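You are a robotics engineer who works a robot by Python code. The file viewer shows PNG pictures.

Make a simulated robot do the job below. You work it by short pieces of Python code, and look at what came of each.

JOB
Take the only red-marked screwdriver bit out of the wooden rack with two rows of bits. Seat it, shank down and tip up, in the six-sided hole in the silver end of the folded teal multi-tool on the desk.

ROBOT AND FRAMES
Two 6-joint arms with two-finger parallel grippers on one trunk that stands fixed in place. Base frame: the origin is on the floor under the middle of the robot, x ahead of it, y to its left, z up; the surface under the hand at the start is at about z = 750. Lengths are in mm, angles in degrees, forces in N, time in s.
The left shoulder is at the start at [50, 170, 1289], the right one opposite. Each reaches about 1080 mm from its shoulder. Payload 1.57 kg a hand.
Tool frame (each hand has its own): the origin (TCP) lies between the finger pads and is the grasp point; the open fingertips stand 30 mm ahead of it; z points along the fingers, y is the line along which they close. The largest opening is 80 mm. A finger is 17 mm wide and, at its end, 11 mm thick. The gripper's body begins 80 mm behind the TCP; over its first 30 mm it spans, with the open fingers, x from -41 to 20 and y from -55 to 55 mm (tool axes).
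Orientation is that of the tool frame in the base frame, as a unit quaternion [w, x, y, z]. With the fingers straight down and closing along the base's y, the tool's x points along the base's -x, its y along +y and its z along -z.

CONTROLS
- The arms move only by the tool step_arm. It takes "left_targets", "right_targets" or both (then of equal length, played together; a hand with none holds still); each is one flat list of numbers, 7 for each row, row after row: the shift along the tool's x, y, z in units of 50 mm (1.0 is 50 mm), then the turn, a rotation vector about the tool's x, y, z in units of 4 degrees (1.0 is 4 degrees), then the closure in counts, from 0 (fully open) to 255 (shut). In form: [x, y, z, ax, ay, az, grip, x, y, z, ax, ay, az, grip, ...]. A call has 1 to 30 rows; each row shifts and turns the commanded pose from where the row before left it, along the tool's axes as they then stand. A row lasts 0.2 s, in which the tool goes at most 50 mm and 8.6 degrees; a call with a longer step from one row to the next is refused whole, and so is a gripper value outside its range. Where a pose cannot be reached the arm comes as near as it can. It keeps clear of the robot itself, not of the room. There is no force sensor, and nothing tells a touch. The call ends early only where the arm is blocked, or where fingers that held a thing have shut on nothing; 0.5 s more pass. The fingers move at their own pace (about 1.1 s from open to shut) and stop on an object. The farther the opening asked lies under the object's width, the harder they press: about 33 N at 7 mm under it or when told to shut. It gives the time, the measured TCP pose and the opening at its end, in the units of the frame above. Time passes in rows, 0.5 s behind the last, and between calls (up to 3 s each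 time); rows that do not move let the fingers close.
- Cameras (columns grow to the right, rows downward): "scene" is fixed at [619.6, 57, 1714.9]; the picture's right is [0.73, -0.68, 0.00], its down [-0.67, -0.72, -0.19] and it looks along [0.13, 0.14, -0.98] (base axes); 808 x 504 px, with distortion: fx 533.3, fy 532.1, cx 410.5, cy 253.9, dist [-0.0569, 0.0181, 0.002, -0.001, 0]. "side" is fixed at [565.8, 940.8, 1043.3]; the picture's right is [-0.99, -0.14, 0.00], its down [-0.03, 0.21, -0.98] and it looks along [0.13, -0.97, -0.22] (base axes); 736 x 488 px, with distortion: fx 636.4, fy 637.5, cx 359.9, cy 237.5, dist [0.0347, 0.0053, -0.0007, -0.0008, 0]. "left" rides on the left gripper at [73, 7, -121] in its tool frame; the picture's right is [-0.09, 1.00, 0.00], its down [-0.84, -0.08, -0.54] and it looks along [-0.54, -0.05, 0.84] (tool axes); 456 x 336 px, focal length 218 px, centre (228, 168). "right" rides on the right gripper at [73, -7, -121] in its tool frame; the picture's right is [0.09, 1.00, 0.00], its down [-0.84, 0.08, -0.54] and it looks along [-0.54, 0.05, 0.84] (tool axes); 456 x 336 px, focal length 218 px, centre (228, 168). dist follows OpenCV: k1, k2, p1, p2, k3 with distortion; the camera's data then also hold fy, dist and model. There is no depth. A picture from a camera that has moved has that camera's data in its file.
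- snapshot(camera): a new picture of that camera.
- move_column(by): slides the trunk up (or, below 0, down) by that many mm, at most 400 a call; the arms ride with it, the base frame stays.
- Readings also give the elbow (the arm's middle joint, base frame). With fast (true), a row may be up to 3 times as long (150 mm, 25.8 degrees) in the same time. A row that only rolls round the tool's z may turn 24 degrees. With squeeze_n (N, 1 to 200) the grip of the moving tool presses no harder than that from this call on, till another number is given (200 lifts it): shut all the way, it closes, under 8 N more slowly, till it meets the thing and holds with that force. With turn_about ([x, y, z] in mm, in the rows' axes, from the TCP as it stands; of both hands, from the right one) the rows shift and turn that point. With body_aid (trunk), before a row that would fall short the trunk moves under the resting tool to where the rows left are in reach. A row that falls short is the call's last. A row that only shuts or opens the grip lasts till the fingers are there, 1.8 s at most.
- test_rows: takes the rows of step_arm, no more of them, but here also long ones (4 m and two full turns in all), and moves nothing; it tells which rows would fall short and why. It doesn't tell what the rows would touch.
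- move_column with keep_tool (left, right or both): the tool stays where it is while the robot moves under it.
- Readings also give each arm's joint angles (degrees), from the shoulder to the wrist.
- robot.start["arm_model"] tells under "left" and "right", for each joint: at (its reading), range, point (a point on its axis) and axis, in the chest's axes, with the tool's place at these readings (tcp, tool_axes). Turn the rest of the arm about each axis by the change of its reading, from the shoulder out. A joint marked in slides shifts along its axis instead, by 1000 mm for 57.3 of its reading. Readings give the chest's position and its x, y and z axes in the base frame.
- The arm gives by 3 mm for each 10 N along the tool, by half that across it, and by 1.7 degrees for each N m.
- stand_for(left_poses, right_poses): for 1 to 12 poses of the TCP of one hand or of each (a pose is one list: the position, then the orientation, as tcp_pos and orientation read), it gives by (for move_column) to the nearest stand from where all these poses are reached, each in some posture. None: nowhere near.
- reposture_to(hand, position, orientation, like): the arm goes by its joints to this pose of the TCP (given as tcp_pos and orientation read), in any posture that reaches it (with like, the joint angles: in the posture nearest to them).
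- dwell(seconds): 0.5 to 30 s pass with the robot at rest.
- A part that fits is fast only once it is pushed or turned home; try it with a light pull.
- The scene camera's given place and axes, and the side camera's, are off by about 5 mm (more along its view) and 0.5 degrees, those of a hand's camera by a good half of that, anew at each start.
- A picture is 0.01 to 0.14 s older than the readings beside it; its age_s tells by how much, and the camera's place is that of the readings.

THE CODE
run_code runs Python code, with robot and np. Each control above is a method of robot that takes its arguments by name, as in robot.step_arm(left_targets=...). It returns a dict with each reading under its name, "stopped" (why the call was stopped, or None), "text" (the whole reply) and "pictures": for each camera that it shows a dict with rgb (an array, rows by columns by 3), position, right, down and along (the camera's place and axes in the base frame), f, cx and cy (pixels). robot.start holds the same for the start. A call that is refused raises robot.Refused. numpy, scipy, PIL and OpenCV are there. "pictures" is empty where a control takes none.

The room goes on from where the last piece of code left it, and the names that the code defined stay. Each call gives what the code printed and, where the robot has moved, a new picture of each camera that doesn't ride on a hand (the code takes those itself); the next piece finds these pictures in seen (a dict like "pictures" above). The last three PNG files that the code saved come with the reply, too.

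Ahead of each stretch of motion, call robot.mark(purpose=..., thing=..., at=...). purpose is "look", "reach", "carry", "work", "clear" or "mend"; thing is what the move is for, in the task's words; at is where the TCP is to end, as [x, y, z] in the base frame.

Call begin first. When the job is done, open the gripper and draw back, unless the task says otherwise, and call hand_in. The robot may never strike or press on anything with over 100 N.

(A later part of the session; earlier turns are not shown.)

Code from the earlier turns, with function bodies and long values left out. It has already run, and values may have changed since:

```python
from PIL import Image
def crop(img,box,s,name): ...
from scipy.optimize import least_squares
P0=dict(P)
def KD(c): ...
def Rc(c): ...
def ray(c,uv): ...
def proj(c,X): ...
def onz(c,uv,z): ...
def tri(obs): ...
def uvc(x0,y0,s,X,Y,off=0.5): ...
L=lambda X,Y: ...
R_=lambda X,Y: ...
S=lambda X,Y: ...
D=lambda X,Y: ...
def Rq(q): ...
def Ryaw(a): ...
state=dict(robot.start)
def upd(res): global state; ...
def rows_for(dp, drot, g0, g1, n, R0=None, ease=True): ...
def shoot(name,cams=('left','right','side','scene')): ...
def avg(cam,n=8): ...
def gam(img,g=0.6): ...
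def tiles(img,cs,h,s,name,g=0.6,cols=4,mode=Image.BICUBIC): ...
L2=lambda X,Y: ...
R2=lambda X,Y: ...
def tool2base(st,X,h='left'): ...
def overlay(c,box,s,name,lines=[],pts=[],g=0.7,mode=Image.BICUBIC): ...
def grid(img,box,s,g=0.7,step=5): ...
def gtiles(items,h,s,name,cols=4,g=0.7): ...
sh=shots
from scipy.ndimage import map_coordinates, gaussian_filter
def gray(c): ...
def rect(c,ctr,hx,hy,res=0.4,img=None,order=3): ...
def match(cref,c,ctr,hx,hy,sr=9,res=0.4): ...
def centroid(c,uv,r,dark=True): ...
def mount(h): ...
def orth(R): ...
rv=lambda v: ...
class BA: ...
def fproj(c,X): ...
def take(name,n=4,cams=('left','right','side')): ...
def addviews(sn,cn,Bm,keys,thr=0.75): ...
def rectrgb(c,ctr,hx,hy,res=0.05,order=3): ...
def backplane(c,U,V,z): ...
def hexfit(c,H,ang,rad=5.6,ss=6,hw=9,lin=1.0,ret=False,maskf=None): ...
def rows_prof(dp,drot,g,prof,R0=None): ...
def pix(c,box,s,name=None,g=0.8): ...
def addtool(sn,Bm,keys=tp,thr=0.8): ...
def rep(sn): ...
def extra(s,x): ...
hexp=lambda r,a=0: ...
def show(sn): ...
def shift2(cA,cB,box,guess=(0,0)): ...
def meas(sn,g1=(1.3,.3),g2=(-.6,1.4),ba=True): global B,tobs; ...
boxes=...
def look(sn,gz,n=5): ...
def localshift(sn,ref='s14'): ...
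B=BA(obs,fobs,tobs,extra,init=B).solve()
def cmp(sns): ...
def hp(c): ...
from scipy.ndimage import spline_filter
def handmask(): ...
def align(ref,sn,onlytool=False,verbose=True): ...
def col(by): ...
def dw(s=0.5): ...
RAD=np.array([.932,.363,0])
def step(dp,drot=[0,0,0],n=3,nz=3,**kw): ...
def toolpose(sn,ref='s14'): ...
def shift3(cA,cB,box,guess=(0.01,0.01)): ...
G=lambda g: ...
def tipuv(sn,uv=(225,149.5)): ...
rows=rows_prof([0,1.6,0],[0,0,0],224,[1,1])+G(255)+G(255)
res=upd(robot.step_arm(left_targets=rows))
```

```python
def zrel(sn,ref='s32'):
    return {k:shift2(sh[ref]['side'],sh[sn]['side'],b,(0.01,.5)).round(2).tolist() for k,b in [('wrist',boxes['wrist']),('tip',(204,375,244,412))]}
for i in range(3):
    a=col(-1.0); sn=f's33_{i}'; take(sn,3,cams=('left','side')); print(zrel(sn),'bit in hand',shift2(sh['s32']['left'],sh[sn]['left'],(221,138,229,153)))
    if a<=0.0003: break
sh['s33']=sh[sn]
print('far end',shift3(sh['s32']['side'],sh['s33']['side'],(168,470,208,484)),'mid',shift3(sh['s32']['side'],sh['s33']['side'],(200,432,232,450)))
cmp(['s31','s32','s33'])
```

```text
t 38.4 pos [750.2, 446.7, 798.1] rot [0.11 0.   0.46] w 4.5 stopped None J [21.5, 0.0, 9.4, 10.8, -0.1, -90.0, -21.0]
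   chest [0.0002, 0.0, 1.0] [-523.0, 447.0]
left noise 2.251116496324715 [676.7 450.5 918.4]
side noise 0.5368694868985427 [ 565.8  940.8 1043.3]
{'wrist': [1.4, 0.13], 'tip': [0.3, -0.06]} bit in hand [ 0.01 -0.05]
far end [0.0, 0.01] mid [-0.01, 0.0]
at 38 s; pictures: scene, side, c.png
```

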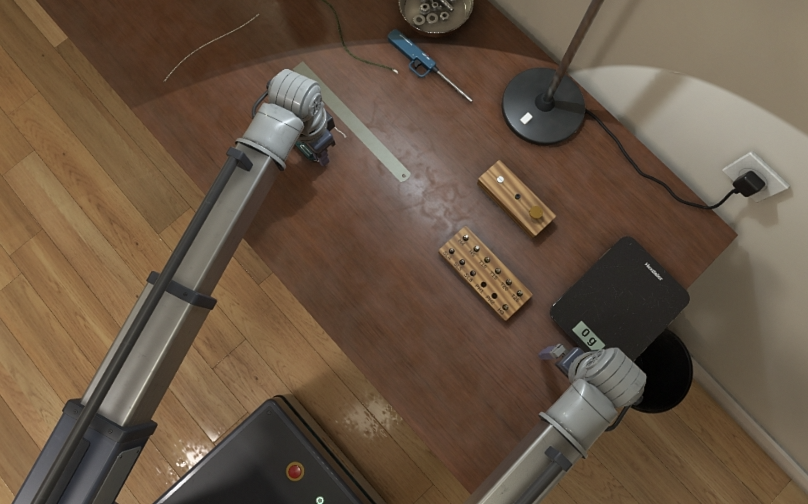

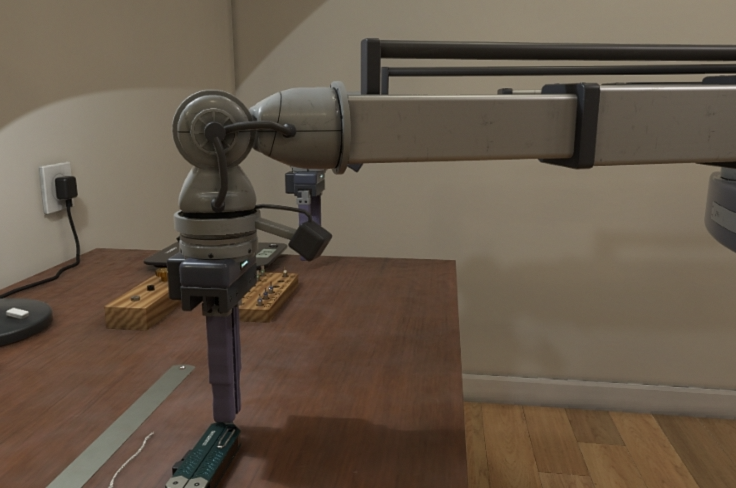

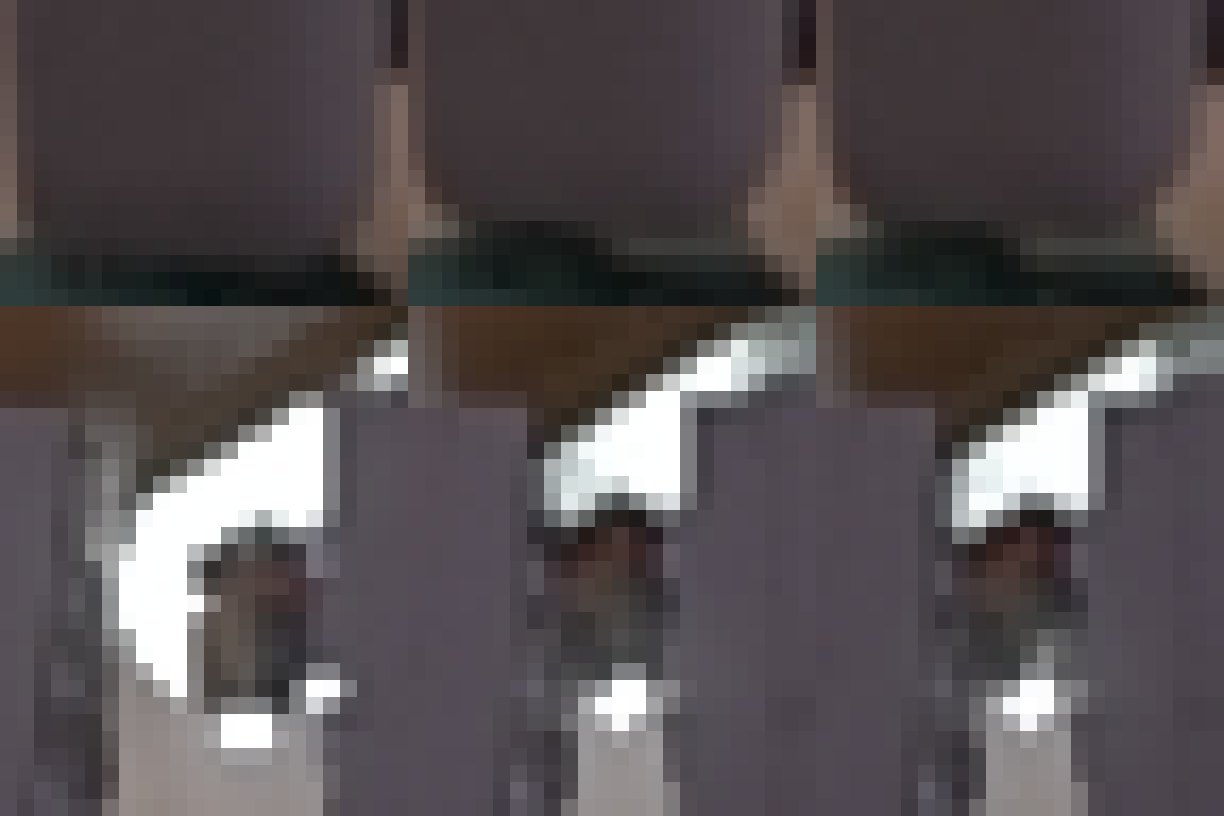

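```python
robot.mark(purpose='work',thing='light pull on the red-marked screwdriver bit in the multi-tool',at=[750.5,446,799])
a=col(3.0)
take('s34',4,cams=('left','side')); print(zrel('s34'),'bit in hand',shift2(sh['s32']['left'],sh['s34']['left'],(221,138,229,153)))
print('far end',shift3(sh['s32']['side'],sh['s34']['side'],(168,470,208,484)),'mid',shift3(sh['s32']['side'],sh['s34']['side'],(200,432,232,450)))
cmp(['s32','s33','s34'])
```

```text
t 39.2 pos [750.3, 444.8, 798.1] rot [0.   0.11 0.46] w 4.5 stopped None J [21.4, 0.0, 9.4, 10.8, -0.1, -90.1, -21.0]
   chest [0.0009, 0.0005, 1.0] [-526.0, 444.0]
left noise 2.859027107815412 [677.6 450.7 920.4]
side noise 0.6031046656522137 [ 565.8  940.8 1043.3]
{'wrist': [0.56, -1.78], 'tip': [0.29, -1.54]} bit in hand [0.   0.01]
far end [0.09, -0.14] mid [0.1, -0.12]
at 39 s; pictures: scene, side, c.png
```

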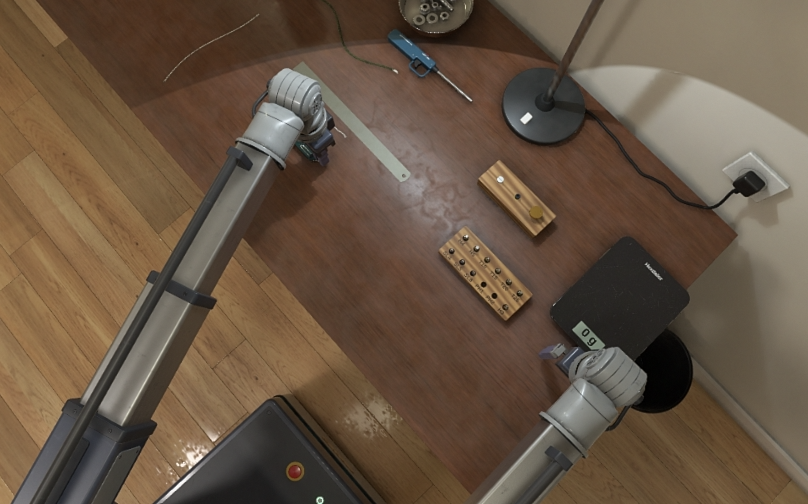

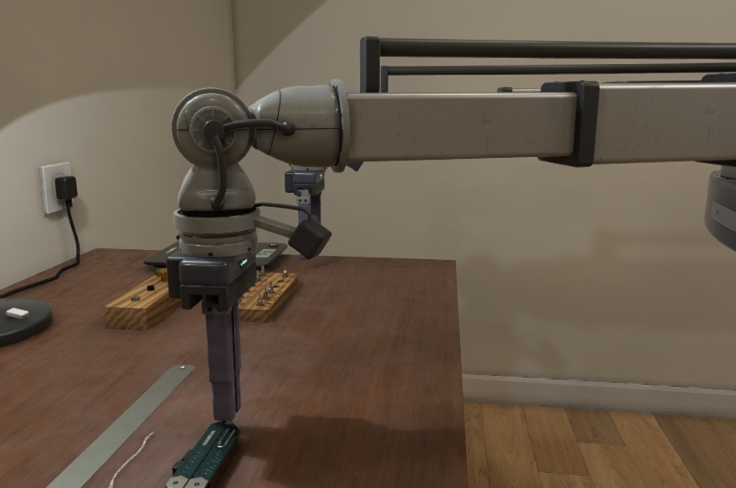

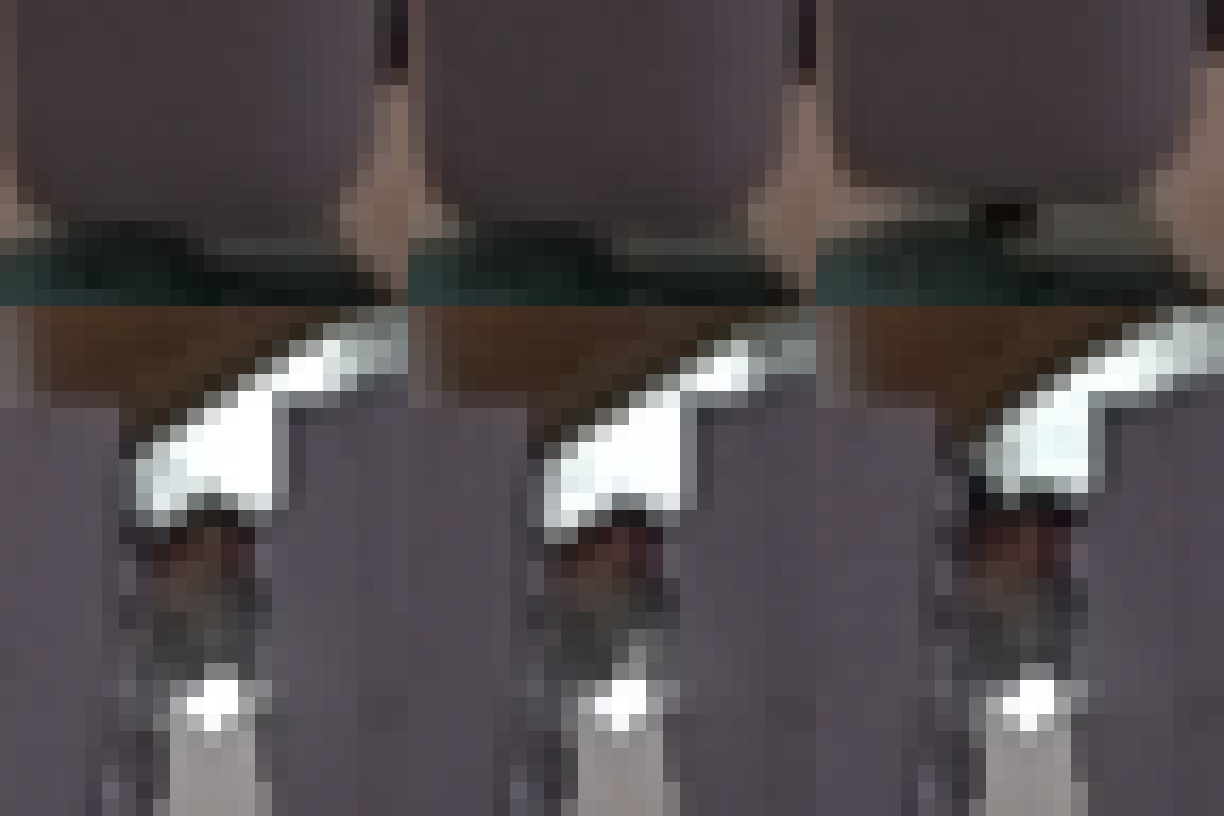

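```python
robot.mark(purpose='work',thing='press the red-marked screwdriver bit home in the six-sided hole',at=[750.5,446,797.3])
a=col(-3.0)
if a>=0.0002: a=col(-0.5)
take('s35',4,cams=('left','side')); print(zrel('s35'),'bit in hand',shift2(sh['s32']['left'],sh['s35']['left'],(221,138,229,153)))
print('far end',shift3(sh['s32']['side'],sh['s35']['side'],(168,470,208,484)),'mid',shift3(sh['s32']['side'],sh['s35']['side'],(200,432,232,450)))
cmp(['s33','s34','s35'])
# desk height from the rack's lower corners in the side picture
cs_=B.cam('s3','side')
for k,uv in [('cfl',(218.4,320.0)),('cnl',(269.6,322.2))]:
    X=B.get('p_'+k); zs=np.arange(745,756,.05); v=proj(cs_,np.c_[np.full(len(zs),X[0]),np.full(len(zs),X[1]),zs])[:,1]; print(k,X,zs[abs(v-uv[1]).argmin()])
print(B.get('p_rul'),B.get('p_hole'),B.get('p_scr'))
```

```text
t 39.9 pos [750.4, 445.0, 797.8] rot [0.11 0.   0.46] w 4.5 stopped None J [21.5, 0.0, 9.4, 10.8, -0.1, -90.0, -21.0]
   chest [0.0001, 0.0, 1.0] [-523.0, 447.0]
left noise 3.812827053887519 [677.9 452.7 918.1]
side noise 0.6030187664087375 [ 565.8  940.8 1043.3]
{'wrist': [1.85, 0.22], 'tip': [0.51, 0.07]} bit in hand [ 0.02 -0.04]
far end [-0.04, 0.16] mid [0.01, 0.12]
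cfl [859.81 166.39 767.93] 749.6999999999957
cnl [790.11 165.71 768.12] 749.7999999999956
[846.06 319.69 750.46] [753.42 443.88 761.79] [755.38 456.88 764.8 ]
at 40 s; pictures: scene, side, c.png
```

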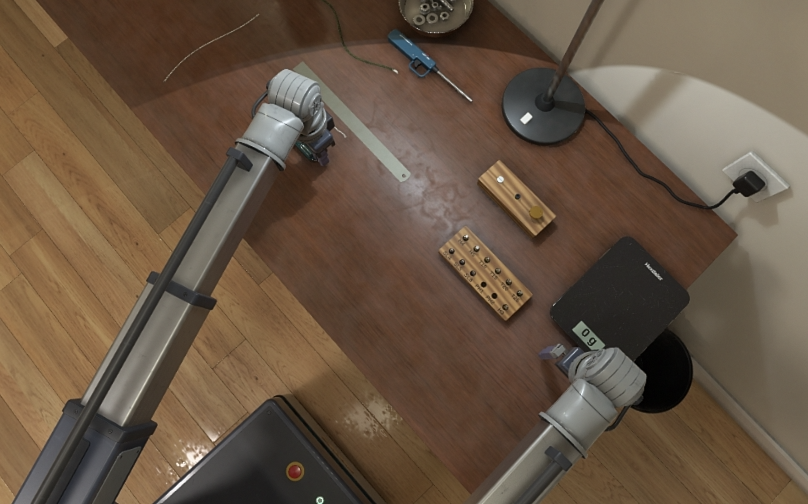

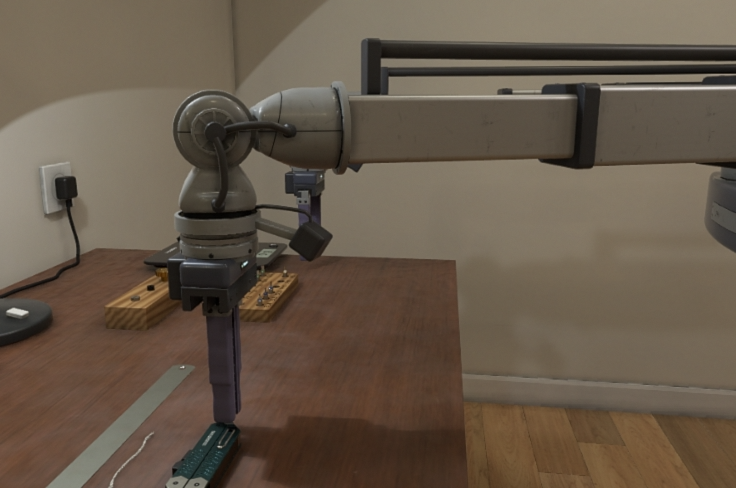

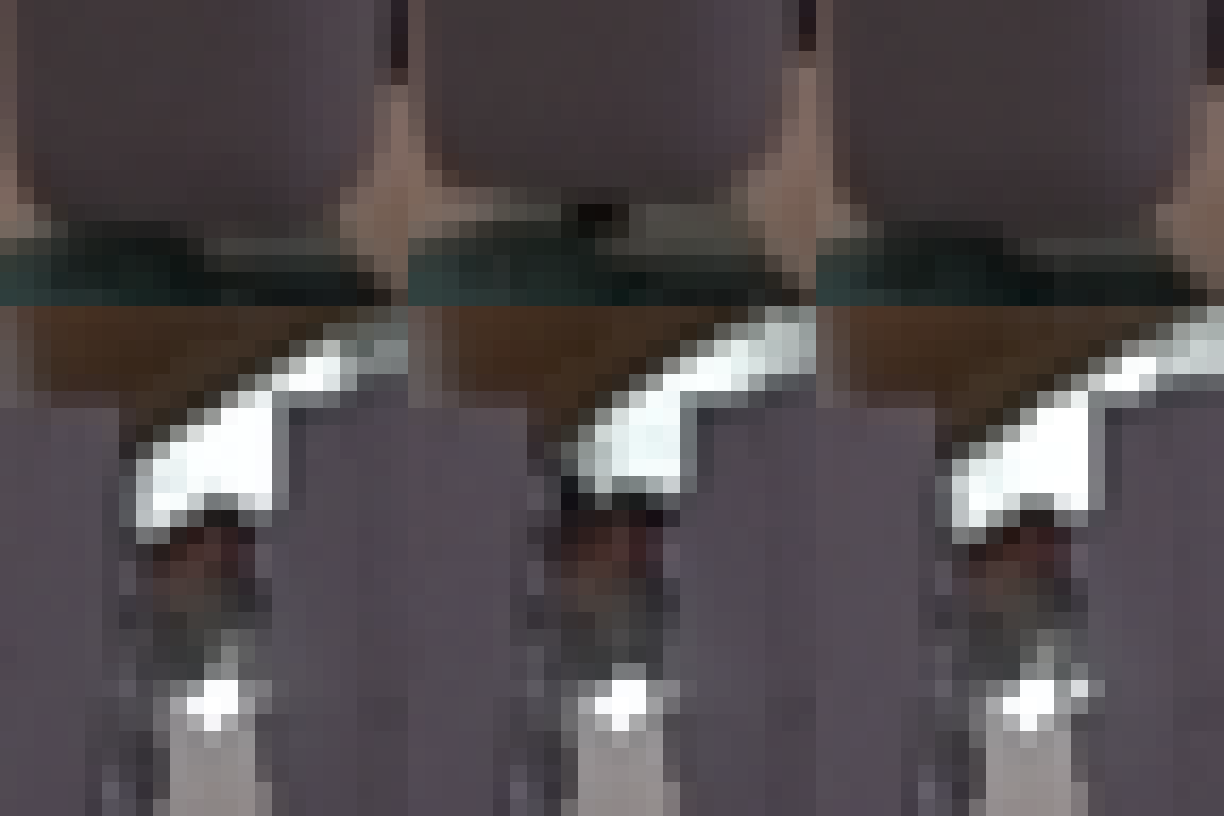

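```python
robot.mark(purpose='clear',thing='red-marked screwdriver bit in the multi-tool',at=[750,446,917])
a=col(1.5)
res=upd(robot.step_arm(left_targets=G(224)+G(224))); print(res['chest axes'][2])
take('s36',3,cams=('left','side'))
print('far end',shift3(sh['s32']['side'],sh['s36']['side'],(168,470,208,484)),'mid',shift3(sh['s32']['side'],sh['s36']['side'],(200,432,232,450)))
cmp(['s32','s35','s36'])
assert state['left_width']>8
a=col(120)
d=take('s37',6,cams=('left','side','scene'))
Image.fromarray(grid(d['side']['avg'],(200,395,250,440),20)).save('a.png')
Image.fromarray(grid(d['left']['avg'],(205,75,265,120),18)).save('b.png')
```

```text
t 40.4 pos [750.5, 445.0, 798.0] rot [0.11 0.23 0.57] w 4.5 stopped None J [21.5, 0.0, 9.4, 10.8, -0.1, -90.1, -21.0]
   chest [0.001, 0.0006, 1.0] [-524.0, 446.0]
t 41.6 pos [750.9, 445.5, 798.2] rot [-0.34 -0.23  0.46] w 9.0 stopped None J [21.6, 0.0, 9.4, 10.8, 0.3, -90.0, -21.1]
[0.0009, 0.0004, 1.0]
left noise 2.1289269708610403 [676.6 453.2 919.4]
side noise 0.5371897357336178 [ 565.8  940.8 1043.3]
far end [-0.17, 0.24] mid [-0.29, 0.26]
t 43.6 pos [750.8, 447.6, 917.3] rot [-0.34 -0.23  0.46] w 9.0 stopped None J [21.7, 0.0, 9.4, 10.8, 0.3, -90.0, -21.2]
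   chest [0.001, 0.0005, 1.0] [-644.0, 326.0]
left noise 3.4366835799165836 [ 677.9  453.9 1038.3]
side noise 0.6631746215908443 [ 565.8  940.8 1043.3]
scene noise 0.6631454060908631 [ 619.6   57.  1714.9]
at 44 s; pictures: scene, side, c.png, a.png, b.png
```

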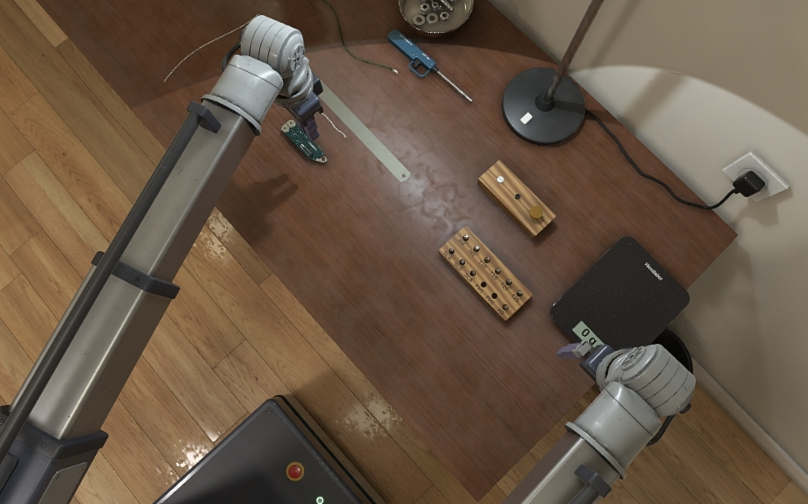

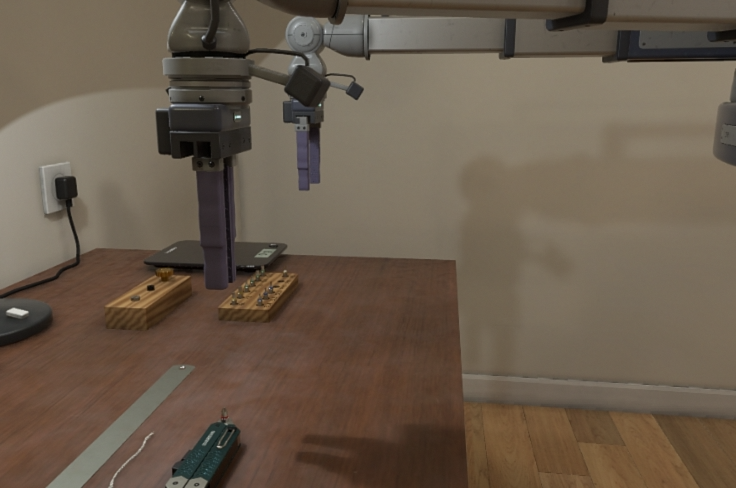

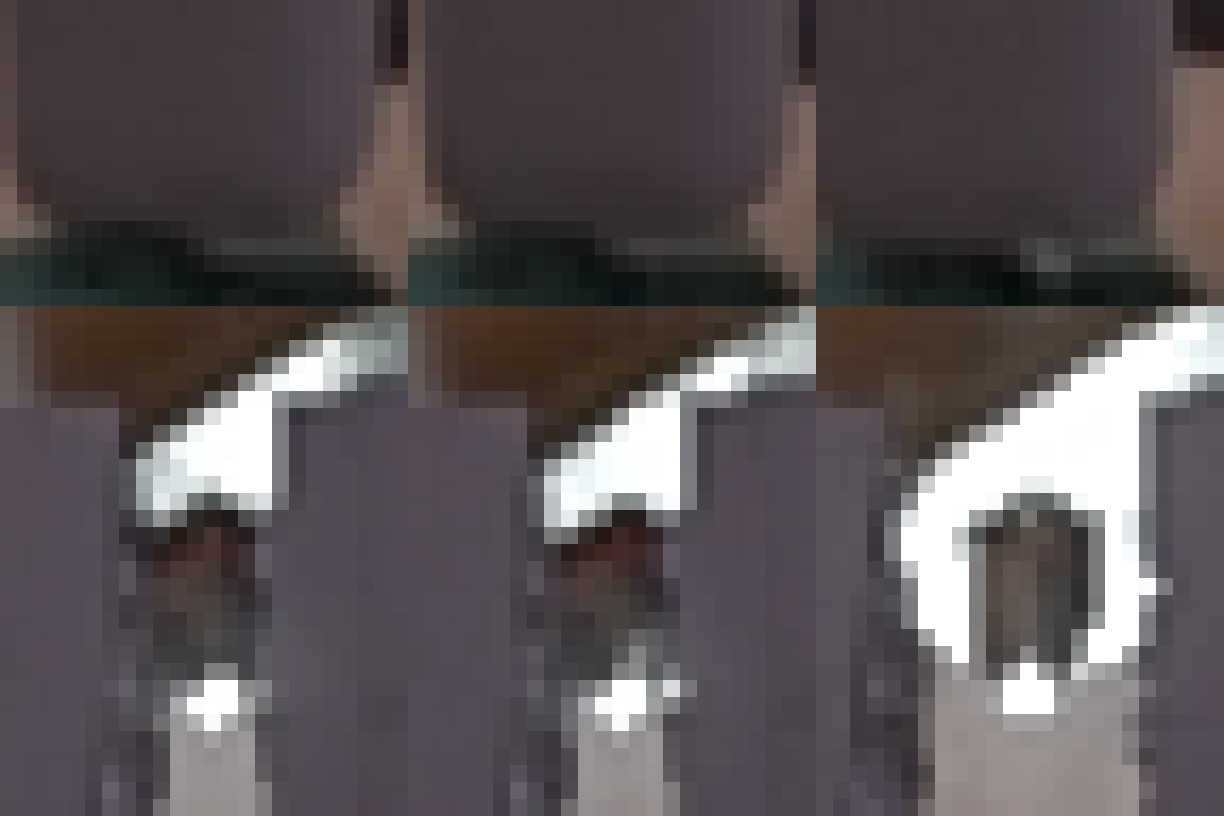

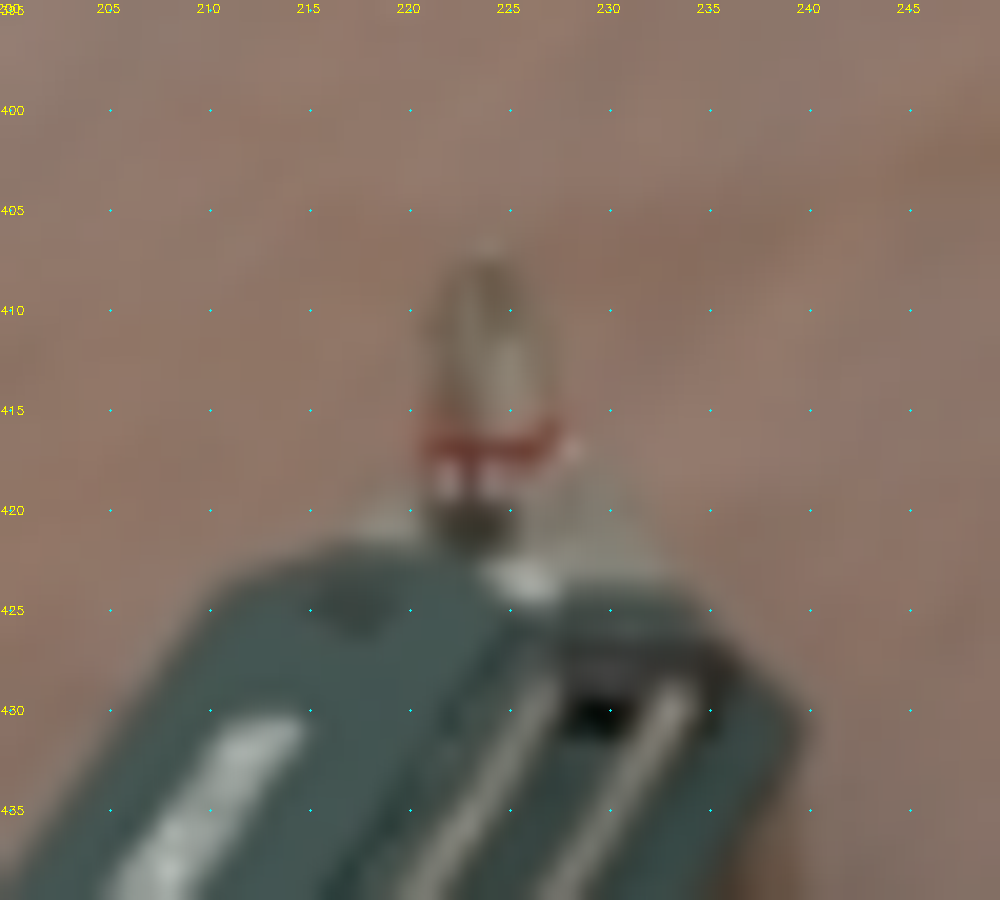

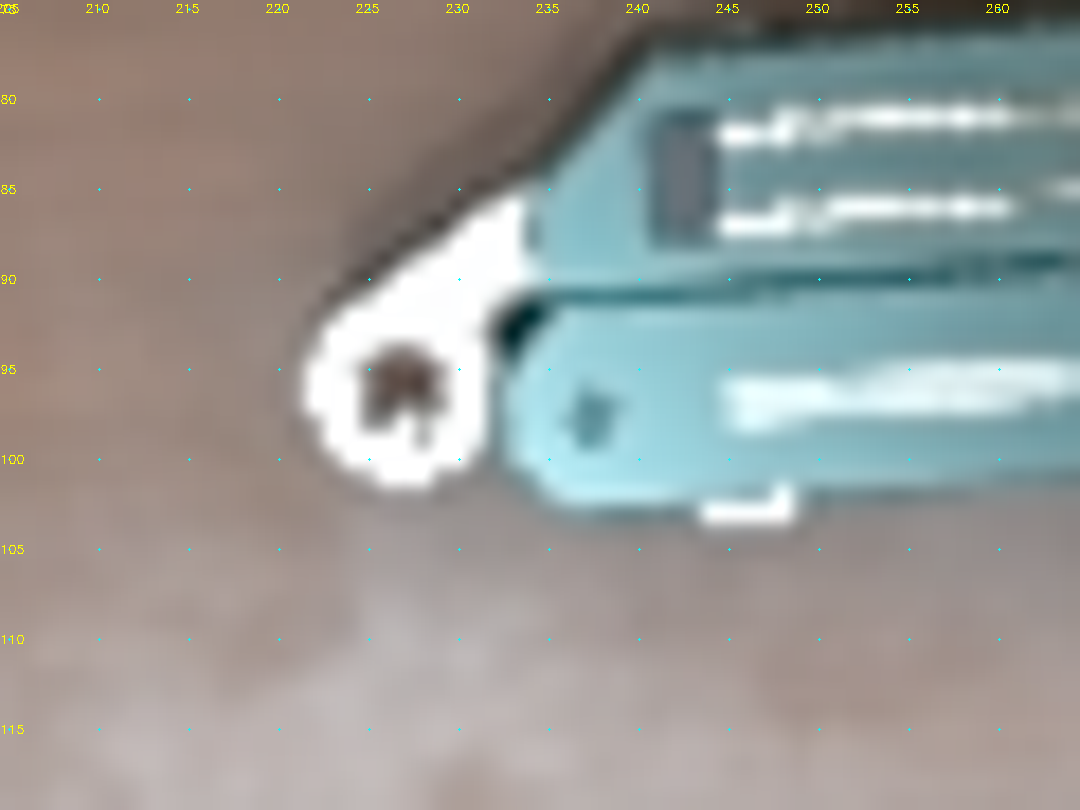

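```python
robot.mark(purpose='clear',thing='multi-tool with the seated bit',at=[676,417,917])
res=upd(robot.step_arm(left_targets=rows_for(-80*RAD,[0,0,0],224,0,6)))
d=take('s38',3,cams=('side','scene'))
print('bit moved',shift3(sh['s37']['side'],d['side'],(216,404,233,424)))
Image.fromarray(np.hstack([np.array(crop(im,(260,100,580,340),2,'a.png')) for im in [P0['scene']['rgb'],d['scene']['rgb']]])).save('a.png')
crop(gam(d['side']['avg'],.8),(150,250,320,488),4,'b.png')
```

```text
t 45.2 pos [676.1, 418.0, 918.8] rot [-0.34 -0.23  0.46] w 79.9 stopped None J [21.7, 0.0, 7.1, 8.5, 0.3, -90.0, -21.2]
side noise 0.5378007110112265 [ 565.8  940.8 1043.3]
scene noise 0.5375634583292239 [ 619.6   57.  1714.9]
bit moved [0.01, 0.01]
at 45 s; pictures: scene, side, a.png, b.png
```

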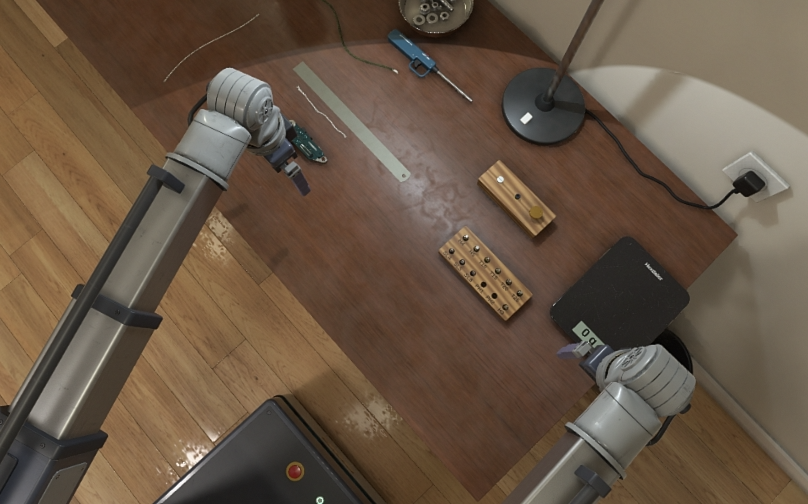

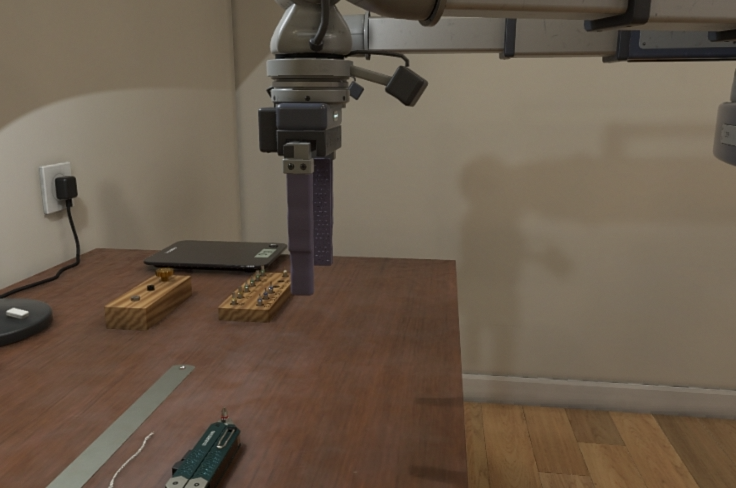

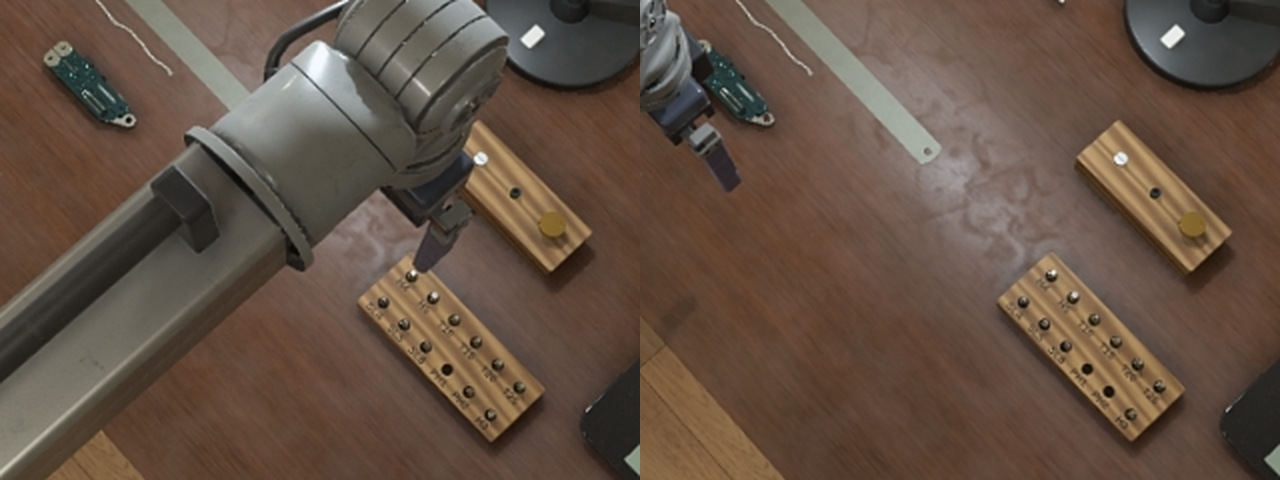

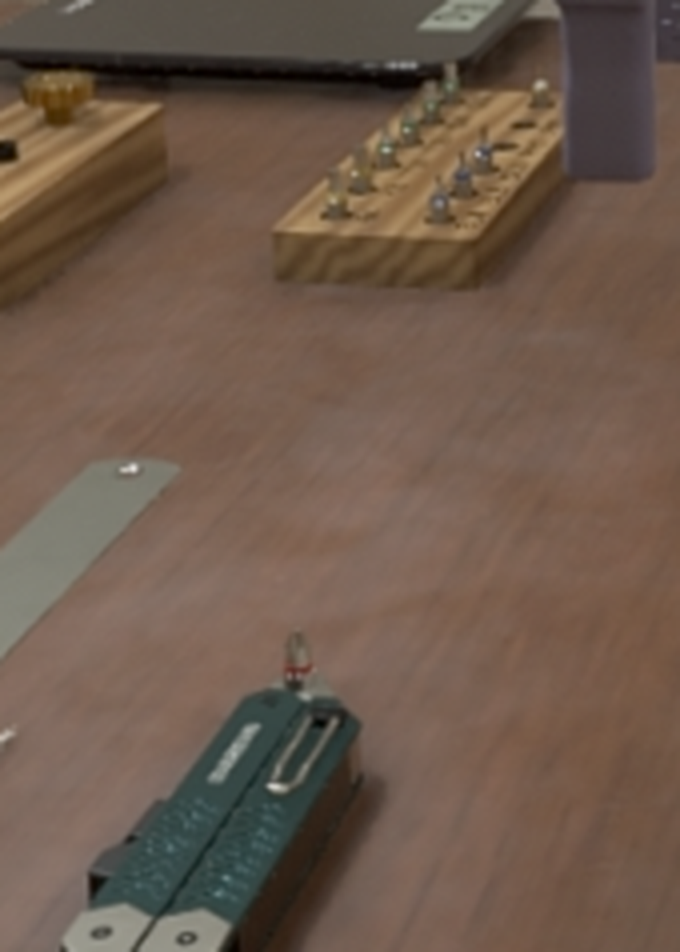

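Request:
hand_in()

```text
Handed in.
```

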